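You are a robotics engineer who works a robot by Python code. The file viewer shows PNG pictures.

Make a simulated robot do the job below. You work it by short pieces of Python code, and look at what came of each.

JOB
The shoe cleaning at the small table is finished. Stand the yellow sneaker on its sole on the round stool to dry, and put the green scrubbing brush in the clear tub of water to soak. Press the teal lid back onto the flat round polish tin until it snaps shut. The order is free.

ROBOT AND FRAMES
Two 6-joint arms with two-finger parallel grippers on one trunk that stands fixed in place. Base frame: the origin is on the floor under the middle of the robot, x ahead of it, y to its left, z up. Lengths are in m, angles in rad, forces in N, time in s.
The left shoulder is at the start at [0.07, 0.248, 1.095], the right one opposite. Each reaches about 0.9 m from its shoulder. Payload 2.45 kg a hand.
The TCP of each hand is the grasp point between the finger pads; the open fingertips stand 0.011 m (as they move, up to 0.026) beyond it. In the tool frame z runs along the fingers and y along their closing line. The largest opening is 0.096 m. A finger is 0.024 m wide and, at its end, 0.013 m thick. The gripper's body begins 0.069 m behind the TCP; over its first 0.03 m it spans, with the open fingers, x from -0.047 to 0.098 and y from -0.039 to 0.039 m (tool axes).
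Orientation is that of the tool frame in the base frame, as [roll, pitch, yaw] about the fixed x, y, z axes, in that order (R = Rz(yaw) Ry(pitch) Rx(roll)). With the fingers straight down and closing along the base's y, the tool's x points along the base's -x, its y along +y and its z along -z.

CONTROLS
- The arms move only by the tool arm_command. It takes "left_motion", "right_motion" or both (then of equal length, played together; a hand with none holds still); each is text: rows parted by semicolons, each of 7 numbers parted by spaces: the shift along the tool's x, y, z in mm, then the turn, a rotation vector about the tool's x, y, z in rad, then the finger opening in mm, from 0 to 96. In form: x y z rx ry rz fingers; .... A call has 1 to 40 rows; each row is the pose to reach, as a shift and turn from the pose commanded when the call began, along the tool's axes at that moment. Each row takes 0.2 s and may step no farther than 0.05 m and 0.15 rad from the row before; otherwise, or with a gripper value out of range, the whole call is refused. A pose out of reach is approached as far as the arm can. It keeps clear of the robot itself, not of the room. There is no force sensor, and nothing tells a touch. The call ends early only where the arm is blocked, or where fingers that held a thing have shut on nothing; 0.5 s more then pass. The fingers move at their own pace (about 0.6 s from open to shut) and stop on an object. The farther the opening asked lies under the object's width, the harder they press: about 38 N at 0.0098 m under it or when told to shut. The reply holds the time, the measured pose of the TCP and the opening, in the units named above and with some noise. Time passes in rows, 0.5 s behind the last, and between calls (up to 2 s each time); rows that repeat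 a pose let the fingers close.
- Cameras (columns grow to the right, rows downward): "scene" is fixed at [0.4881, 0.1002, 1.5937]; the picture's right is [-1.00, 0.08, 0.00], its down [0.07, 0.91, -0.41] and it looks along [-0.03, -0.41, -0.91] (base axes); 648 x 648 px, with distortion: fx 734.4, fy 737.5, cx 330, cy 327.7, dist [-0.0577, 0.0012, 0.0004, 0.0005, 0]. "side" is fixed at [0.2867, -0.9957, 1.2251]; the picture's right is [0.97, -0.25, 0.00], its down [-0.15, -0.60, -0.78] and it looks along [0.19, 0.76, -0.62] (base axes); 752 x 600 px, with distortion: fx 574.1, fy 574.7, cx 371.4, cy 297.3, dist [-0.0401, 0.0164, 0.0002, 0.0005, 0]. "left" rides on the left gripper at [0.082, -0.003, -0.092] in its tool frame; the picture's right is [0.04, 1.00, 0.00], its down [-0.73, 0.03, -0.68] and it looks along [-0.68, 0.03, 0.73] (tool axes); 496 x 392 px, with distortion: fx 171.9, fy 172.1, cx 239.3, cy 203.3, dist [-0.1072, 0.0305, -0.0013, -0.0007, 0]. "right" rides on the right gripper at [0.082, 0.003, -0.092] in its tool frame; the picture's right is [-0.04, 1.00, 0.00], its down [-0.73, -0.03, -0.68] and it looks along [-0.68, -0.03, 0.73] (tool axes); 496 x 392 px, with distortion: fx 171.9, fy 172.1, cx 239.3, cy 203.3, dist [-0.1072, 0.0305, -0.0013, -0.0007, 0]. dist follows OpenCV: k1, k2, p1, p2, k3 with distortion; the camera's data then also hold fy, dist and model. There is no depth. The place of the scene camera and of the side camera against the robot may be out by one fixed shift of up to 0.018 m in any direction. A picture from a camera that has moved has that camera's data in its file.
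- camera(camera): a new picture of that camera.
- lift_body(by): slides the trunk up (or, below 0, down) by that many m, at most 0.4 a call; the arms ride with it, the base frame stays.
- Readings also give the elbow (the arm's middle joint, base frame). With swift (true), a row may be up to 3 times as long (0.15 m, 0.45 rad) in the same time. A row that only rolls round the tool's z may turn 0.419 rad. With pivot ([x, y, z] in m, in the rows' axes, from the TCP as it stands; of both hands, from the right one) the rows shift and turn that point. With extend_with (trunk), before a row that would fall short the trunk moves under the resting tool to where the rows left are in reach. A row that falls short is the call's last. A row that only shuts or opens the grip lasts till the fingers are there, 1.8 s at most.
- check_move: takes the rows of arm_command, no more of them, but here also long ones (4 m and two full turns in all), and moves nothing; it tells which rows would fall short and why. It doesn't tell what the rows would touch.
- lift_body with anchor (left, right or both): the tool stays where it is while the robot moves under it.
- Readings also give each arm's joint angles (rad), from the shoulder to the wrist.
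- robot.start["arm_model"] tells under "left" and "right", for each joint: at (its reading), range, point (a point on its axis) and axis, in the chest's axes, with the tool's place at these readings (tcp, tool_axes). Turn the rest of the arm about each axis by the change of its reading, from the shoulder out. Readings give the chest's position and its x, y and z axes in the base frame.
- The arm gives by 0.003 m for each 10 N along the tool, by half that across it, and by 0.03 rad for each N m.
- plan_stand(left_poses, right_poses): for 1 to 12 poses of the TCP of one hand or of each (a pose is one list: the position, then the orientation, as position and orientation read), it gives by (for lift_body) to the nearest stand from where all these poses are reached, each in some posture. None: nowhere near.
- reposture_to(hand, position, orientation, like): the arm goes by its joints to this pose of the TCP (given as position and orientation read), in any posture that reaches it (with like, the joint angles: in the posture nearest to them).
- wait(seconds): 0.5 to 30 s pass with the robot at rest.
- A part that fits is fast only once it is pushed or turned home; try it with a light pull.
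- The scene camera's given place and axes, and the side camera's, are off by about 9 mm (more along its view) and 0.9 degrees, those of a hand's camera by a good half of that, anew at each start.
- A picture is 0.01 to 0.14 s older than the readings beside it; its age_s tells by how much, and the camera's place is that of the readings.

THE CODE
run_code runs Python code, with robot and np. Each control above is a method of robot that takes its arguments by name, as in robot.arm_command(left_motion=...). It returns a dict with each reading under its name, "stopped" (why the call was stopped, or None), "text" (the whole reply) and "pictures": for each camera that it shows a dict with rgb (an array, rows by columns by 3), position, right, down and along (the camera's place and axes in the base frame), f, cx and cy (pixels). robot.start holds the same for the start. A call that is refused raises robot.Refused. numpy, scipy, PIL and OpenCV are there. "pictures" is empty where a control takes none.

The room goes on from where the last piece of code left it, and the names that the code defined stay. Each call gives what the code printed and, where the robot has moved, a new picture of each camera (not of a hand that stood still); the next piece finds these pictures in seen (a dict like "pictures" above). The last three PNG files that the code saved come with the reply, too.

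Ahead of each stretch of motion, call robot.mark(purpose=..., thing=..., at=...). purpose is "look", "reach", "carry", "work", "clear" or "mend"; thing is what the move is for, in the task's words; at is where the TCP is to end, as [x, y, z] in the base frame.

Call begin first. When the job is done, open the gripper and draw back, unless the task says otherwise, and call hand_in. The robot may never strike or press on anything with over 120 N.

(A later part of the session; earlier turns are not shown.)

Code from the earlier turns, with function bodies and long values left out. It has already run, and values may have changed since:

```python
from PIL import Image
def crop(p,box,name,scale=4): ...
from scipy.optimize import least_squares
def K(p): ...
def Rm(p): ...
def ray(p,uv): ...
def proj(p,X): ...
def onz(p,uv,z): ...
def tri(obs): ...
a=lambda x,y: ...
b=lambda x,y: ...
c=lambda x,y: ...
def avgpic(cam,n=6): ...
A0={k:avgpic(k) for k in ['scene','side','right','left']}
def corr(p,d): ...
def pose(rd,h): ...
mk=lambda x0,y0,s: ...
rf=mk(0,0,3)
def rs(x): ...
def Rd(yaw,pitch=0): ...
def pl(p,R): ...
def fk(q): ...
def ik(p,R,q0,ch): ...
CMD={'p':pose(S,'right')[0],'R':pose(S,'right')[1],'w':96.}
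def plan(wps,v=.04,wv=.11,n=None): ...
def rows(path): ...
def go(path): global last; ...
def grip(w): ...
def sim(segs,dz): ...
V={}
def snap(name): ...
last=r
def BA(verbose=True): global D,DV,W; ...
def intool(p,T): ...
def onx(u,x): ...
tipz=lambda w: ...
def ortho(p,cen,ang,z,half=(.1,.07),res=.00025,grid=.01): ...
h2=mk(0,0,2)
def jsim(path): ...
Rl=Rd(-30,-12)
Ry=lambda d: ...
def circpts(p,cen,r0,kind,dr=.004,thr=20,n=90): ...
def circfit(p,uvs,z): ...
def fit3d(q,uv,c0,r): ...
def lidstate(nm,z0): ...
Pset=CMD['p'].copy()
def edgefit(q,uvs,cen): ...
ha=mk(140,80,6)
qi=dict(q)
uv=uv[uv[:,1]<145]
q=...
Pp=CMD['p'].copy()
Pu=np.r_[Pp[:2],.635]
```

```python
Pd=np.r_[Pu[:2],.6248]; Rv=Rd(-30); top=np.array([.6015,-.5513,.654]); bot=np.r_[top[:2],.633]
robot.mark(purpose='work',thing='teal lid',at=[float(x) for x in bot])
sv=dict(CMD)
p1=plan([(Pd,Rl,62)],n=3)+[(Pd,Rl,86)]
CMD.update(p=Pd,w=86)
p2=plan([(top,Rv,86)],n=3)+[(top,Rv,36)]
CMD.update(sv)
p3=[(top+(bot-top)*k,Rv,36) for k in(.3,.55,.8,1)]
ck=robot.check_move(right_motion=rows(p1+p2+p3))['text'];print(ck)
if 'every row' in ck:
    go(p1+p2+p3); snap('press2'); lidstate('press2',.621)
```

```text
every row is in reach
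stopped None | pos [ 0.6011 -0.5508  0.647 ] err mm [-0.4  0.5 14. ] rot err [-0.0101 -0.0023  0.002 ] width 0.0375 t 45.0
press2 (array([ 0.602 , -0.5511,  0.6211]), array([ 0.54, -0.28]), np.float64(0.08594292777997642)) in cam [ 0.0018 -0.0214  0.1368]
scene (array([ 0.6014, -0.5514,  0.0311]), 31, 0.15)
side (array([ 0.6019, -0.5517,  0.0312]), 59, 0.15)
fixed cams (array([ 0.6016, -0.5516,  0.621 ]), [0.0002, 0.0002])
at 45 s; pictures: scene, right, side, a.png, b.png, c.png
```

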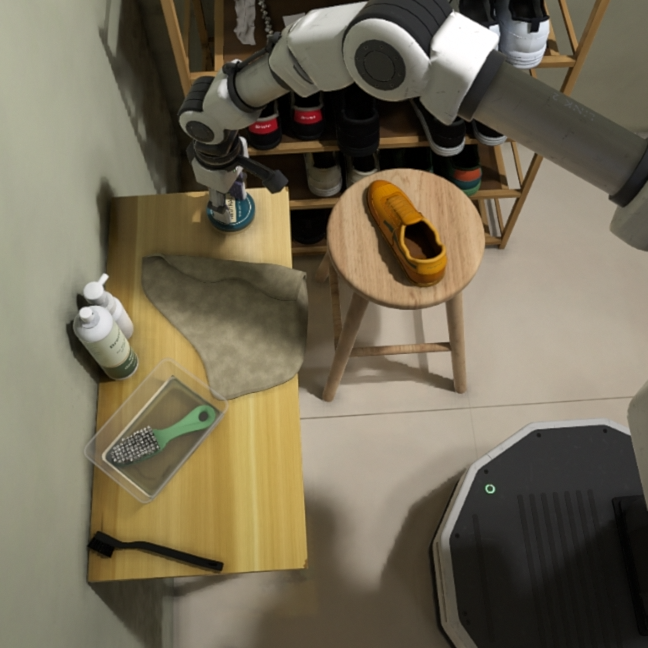

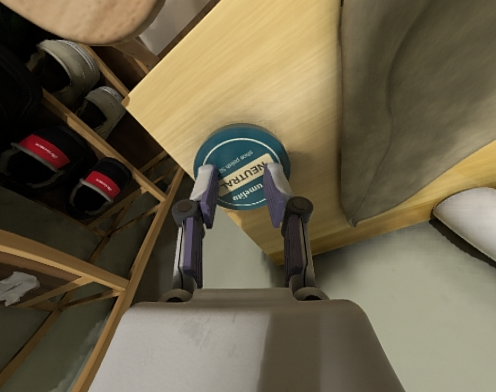

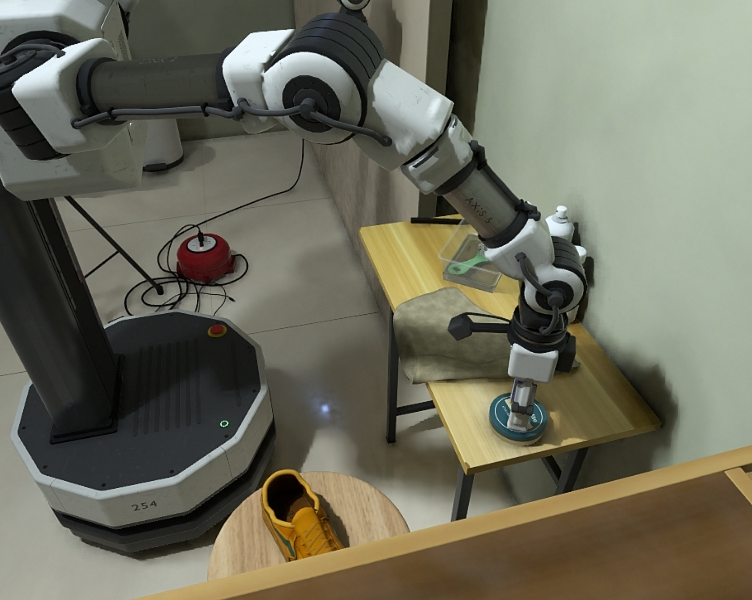

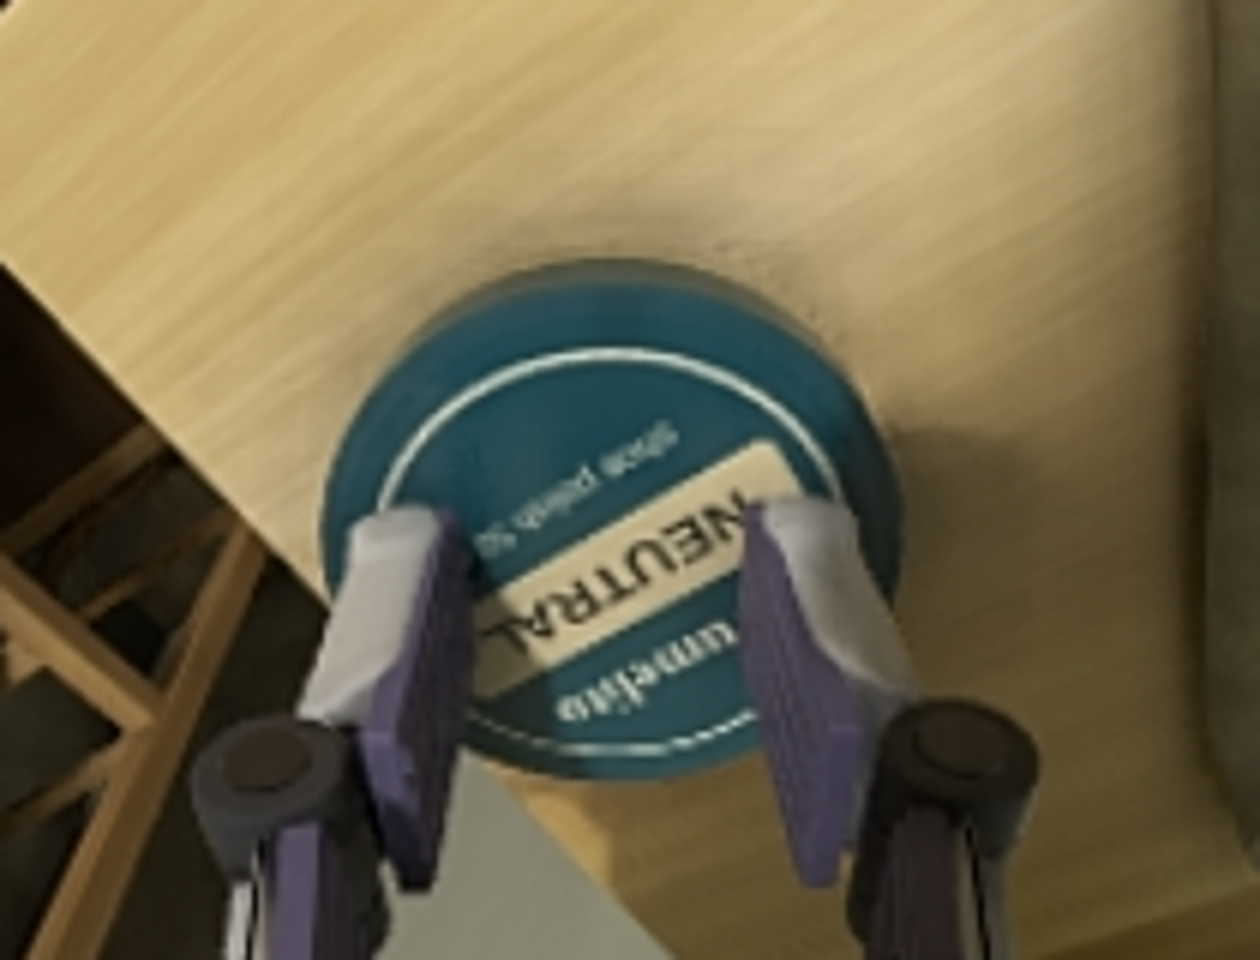

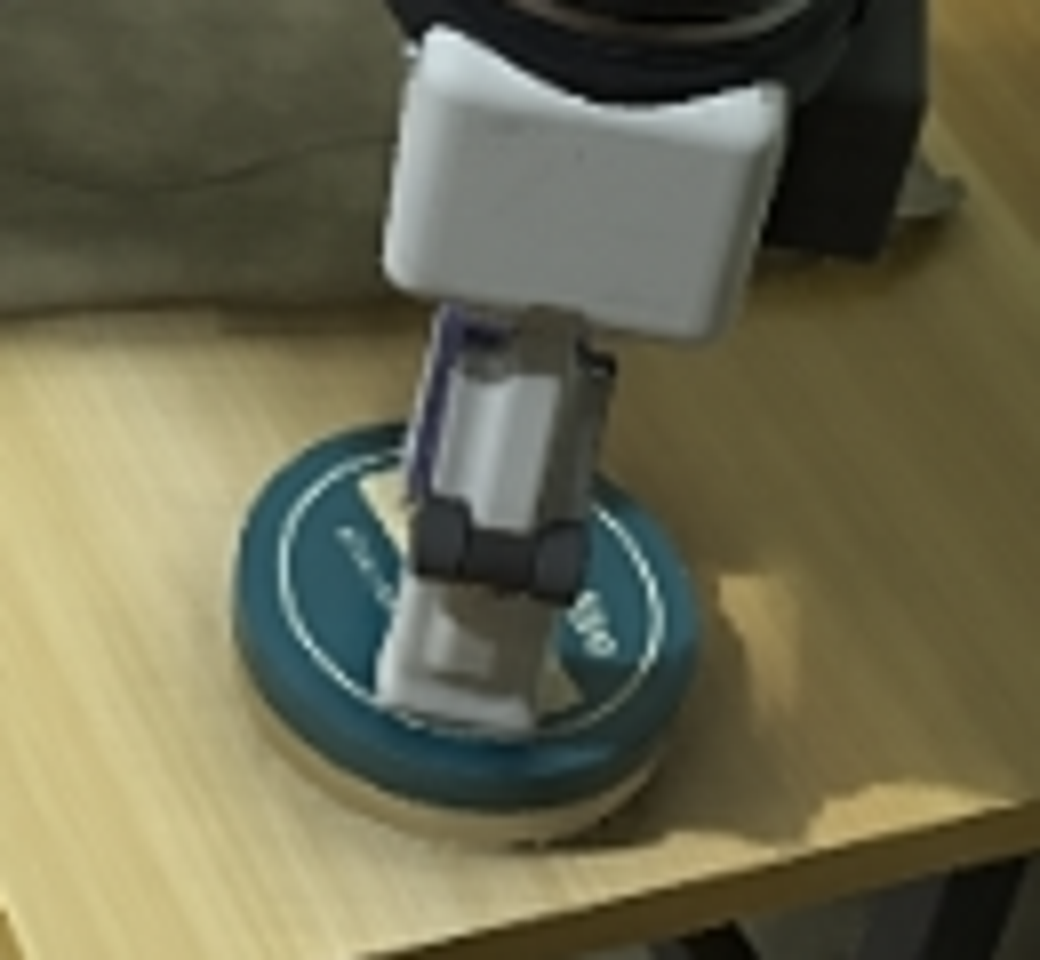

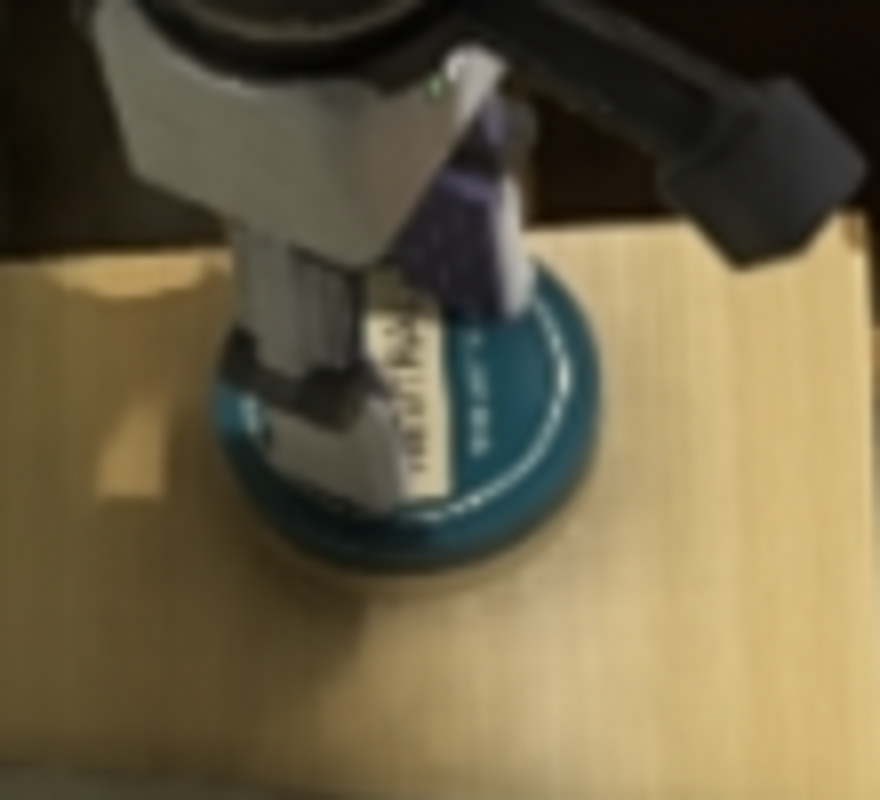

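```python
end=np.array([.53,-.49,.78])
robot.mark(purpose='clear',thing='teal lid',at=[float(x) for x in end])
path=plan([([.6015,-.5513,.672],Rv,36),(end,Rv,96)])
print(robot.check_move(right_motion=rows(path))['text'])
go(path); v=snap('end'); print(last['text'])
crop(v['side'],(400,190,680,480),'a.png',4)
Image.fromarray(np.hstack([A0['scene']['rgb'],v['scene']['rgb']])).save('b.png')
crop(V['onst']['side'],(425,205,535,300),'c.png',9)
```

```text
every row is in reach
stopped None | pos [ 0.529  -0.4885  0.7795] err mm [-1.   1.5 -0.5] rot err [-0.005   0.0006  0.004 ] width 0.096 t 46.9
clock: 46.9
left_position: [0.5636, 0.248, 0.7928]
left_orientation: [3.141, -0.003, -3.141]
left_width: 0.096
left_joint angles: [2.374, 0.0, 0.0, 1.751, 0.0, -0.62, 0.0]
left_elbow: [0.3552, 0.2487, 1.2335]
right_position: [0.529, -0.4885, 0.7795]
right_orientation: [-3.137, 0.002, 2.622]
right_width: 0.096
right_joint angles: [2.431, 0.674, 0.0, 1.653, -0.731, -0.794, 0.599]
right_elbow: [0.2817, -0.4833, 1.1886]
right joints allow a turn about the tool's z of: [2.269, -3.491]
trunk travel left (down, up): [-0.47, 0.37]
chest position: [0.0048, -0.0012, 0.9867]
chest axes: [[1.0, 0.0, -0.0041], [0.0, 1.0, 0.0012], [0.0041, -0.0012, 1.0]]
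at 47 s; pictures: scene, right, side, a.png, b.png, c.png
```

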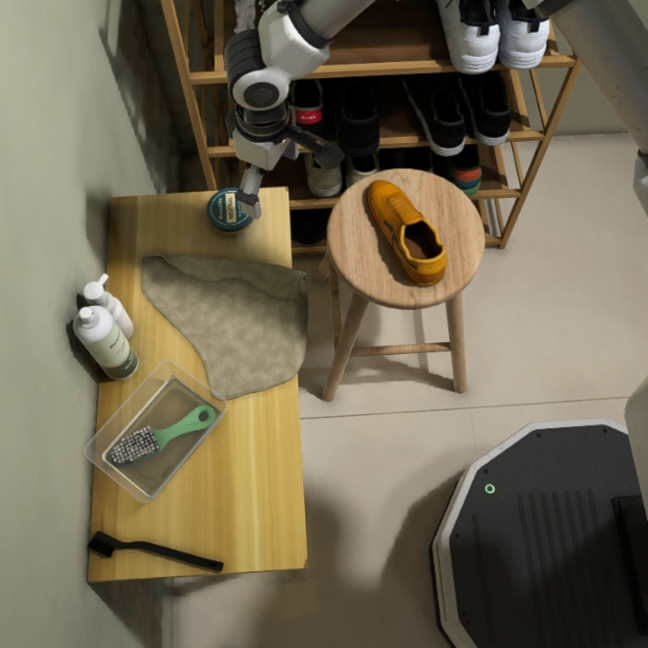

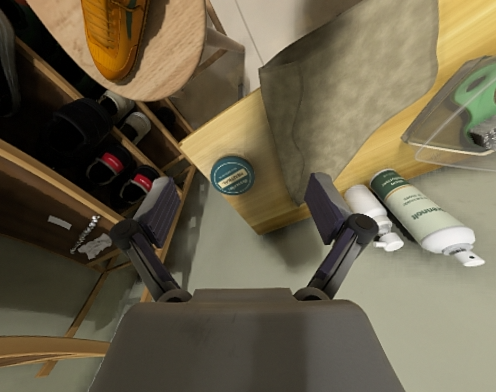

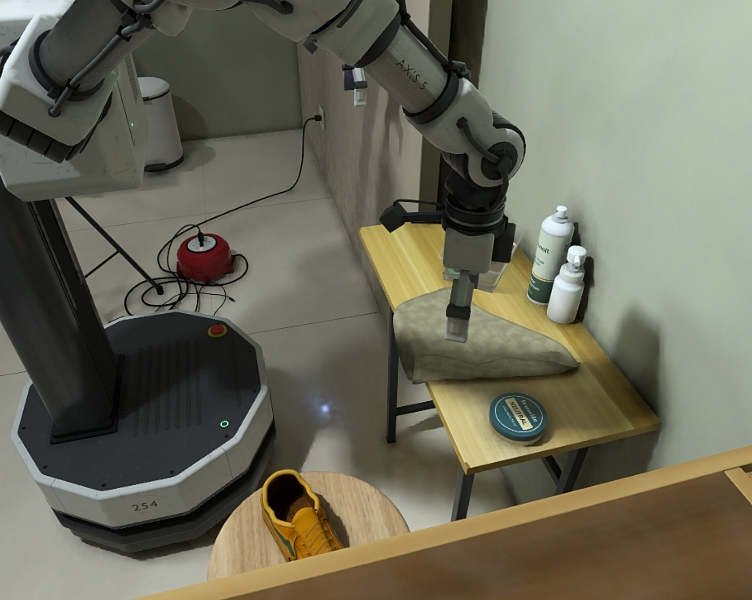

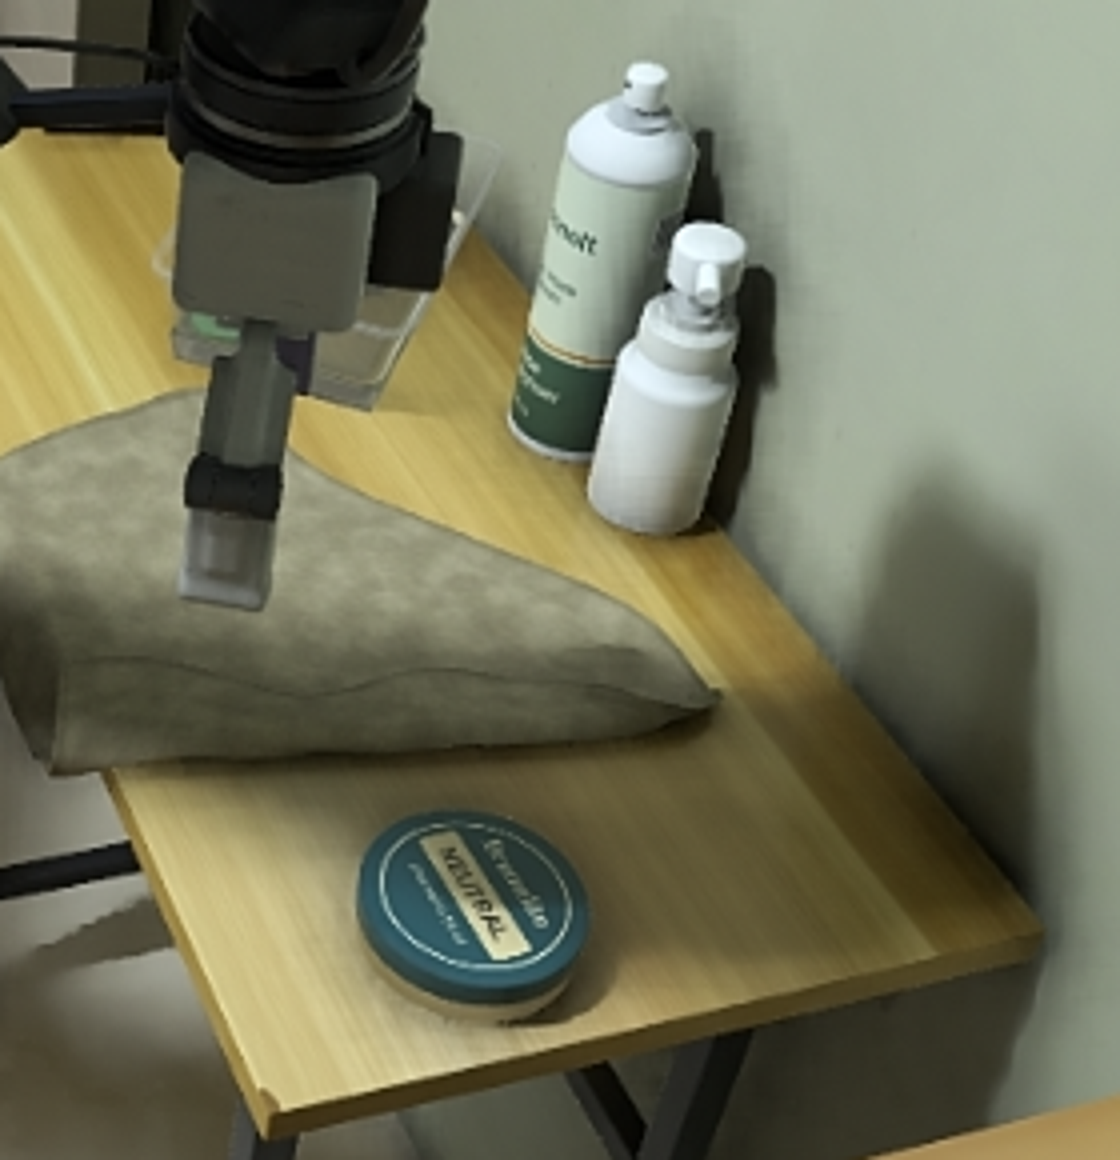

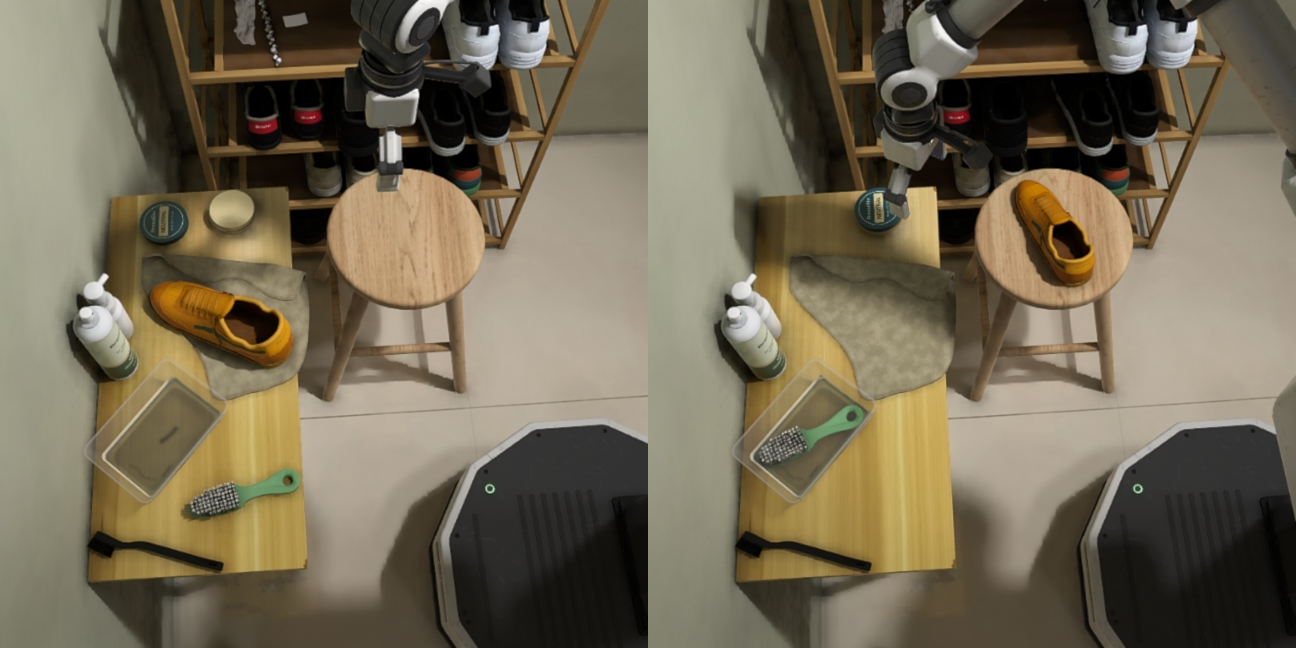

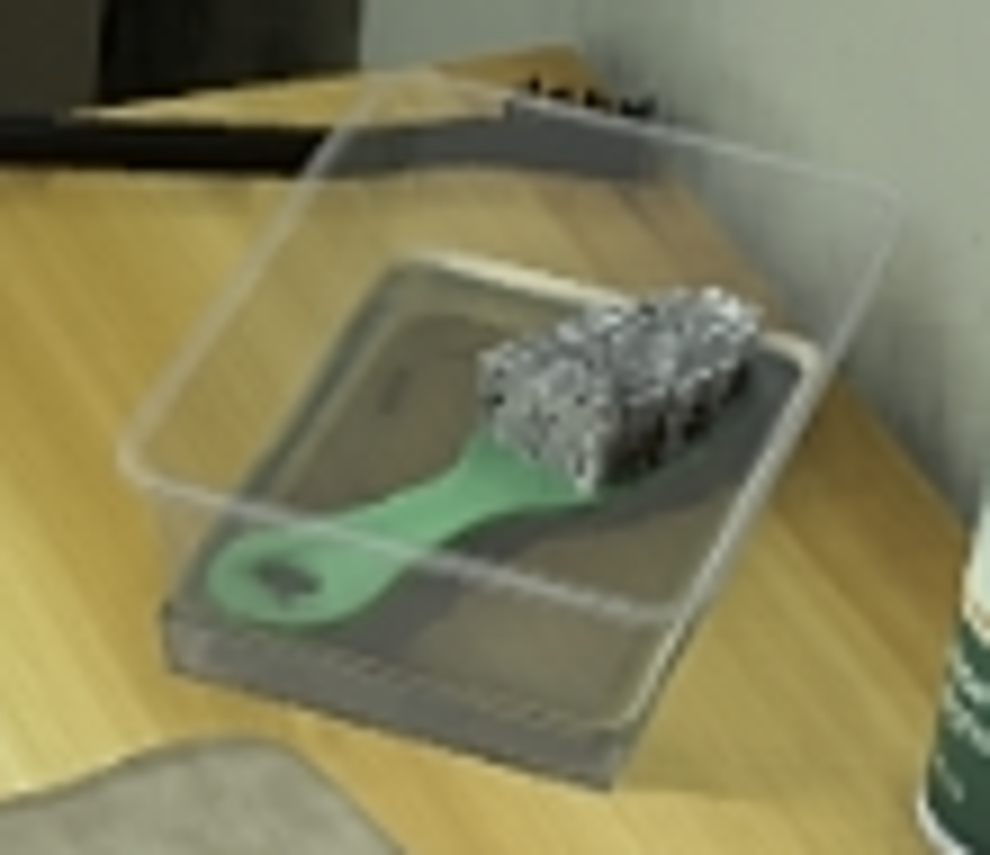

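```python
Cs=corr(V['pres']['scene'],D['scene']);Cd=corr(V['onst']['side'],D['side']);Cg=corr(V['gs']['right'],D['right']);Cp=corr(V['pres']['right'],D['right'])
s9=mk(425,205,9);c5=mk(70,330,5)
print('hole',tri([(Cs,c5(667,429)),(Cd,s9(285,575)),(Cg,h2(896,284))]))
print('bristle back R',tri([(Cs,c5(397,483)),(Cd,s9(600,422))]),'back L',tri([(Cs,c5(445,590)),(Cd,s9(482,360)),(Cp,rf(1290,438))]))
print('bristle front',tri([(Cs,c5(213,640)),(Cd,s9(748,300))]))
print('water',tri([(Cs,c5(165,635)),(Cd,s9(818,358)),(Cp,rf(1243,560))]))
crop(V['pres']['right'],(310,70,496,220),'a.png',6); crop(V['gs']['right'],(340,85,496,270),'b.png',6)
crop(avgpic('left',4),(0,90,140,240),'c.png',7)
```

```text
hole (array([ 0.644 , -0.2122,  0.6175]), [0.0006, 0.0005, 0.0002])
bristle back R (array([ 0.7169, -0.1971,  0.6322]), [0.0, 0.0]) back L (array([ 0.7035, -0.1664,  0.6309]), [0.0004, 0.0009, 0.0009])
bristle front (array([ 0.7679, -0.1576,  0.6286]), [0.0011, 0.0011])
water (array([ 0.7846, -0.1634,  0.6156]), [0.0008, 0.0004, 0.0008])
at 47 s; pictures: a.png, b.png, c.png
```

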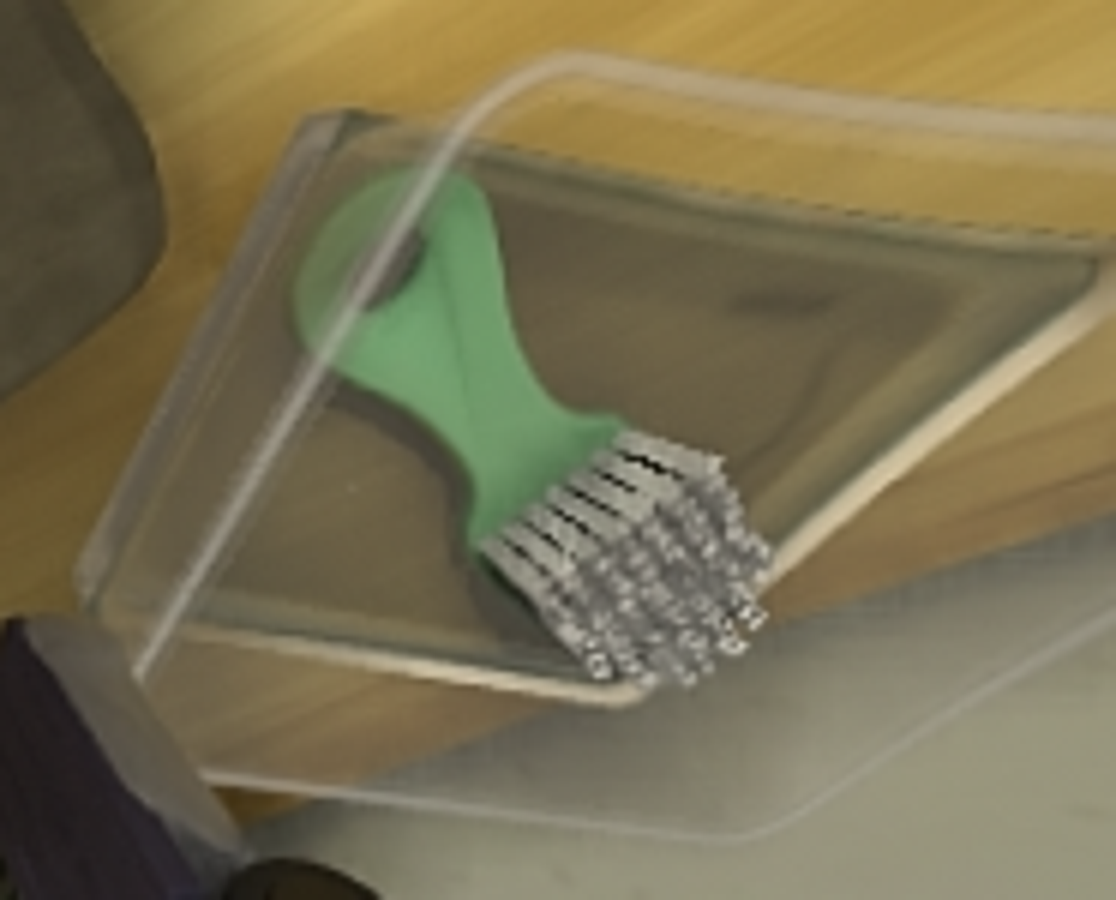

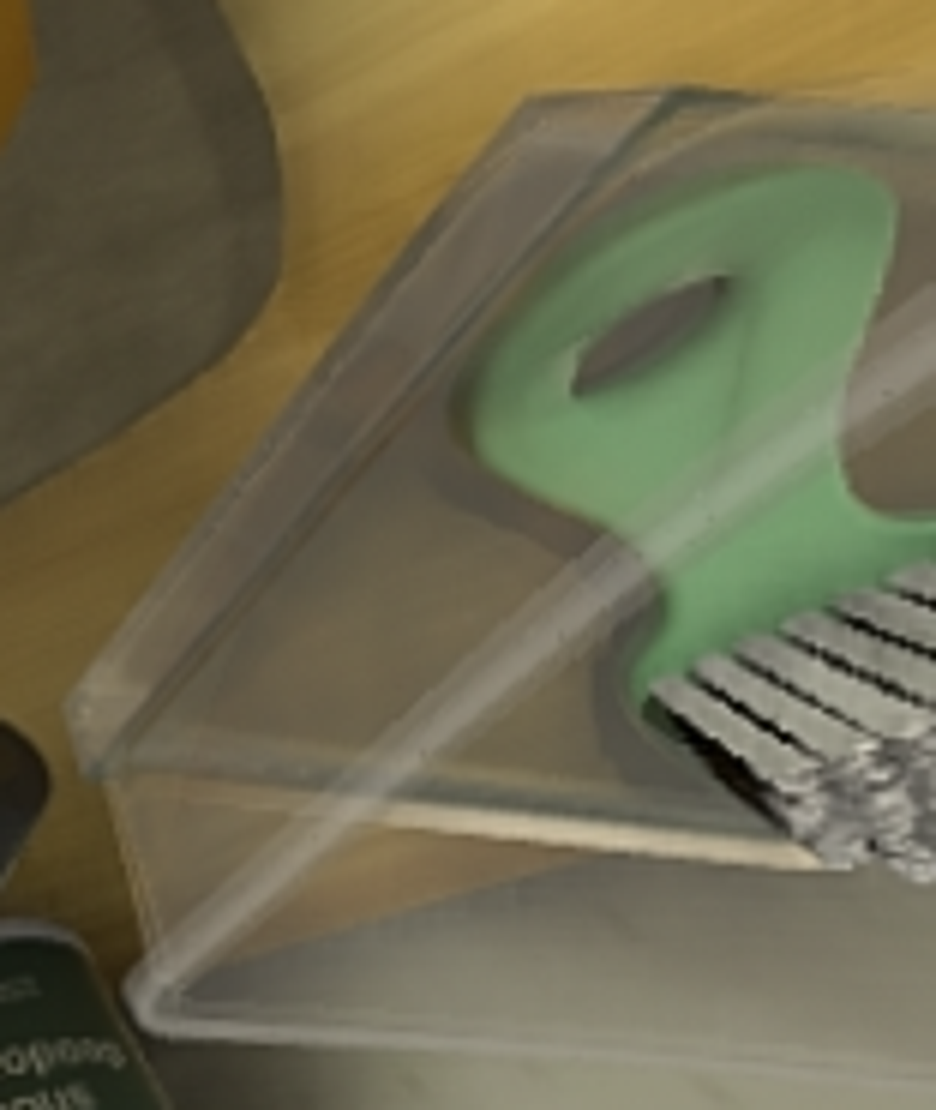

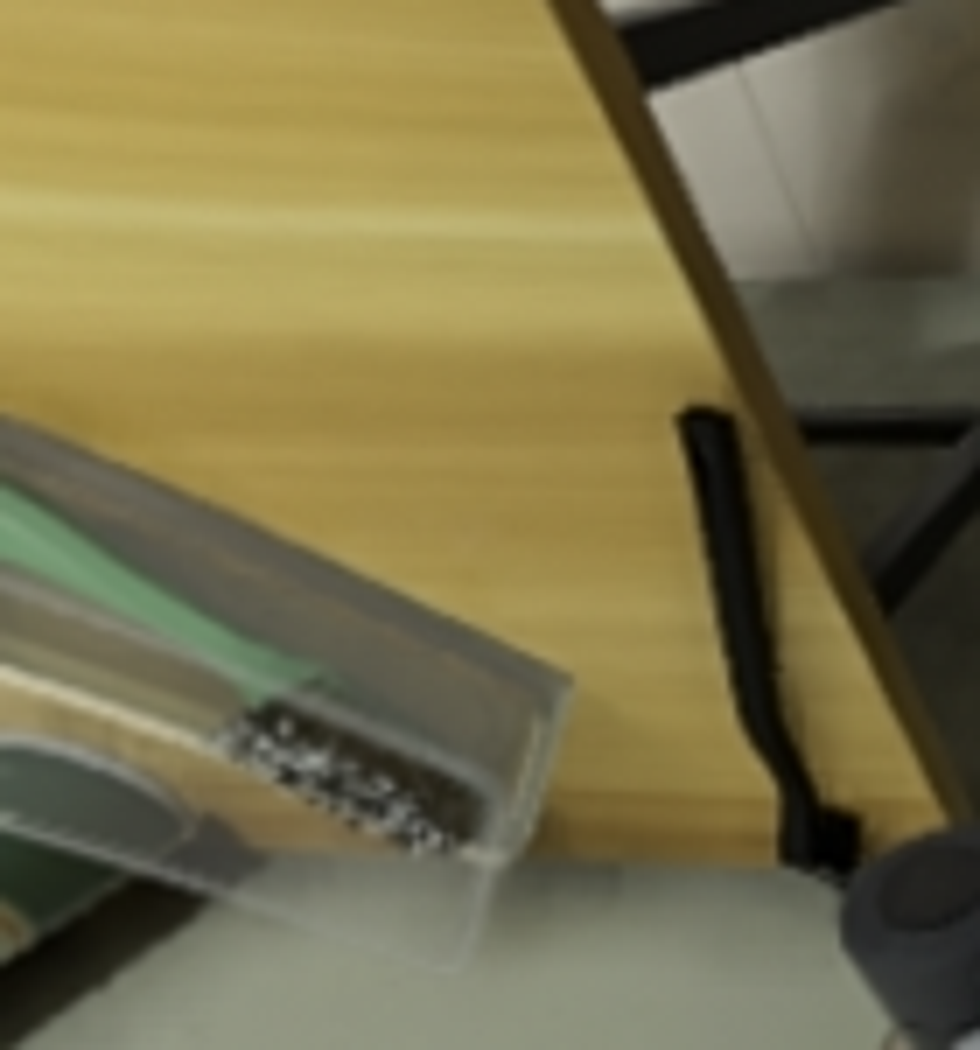

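Request:
hand_in()

```text
Handed in.
```

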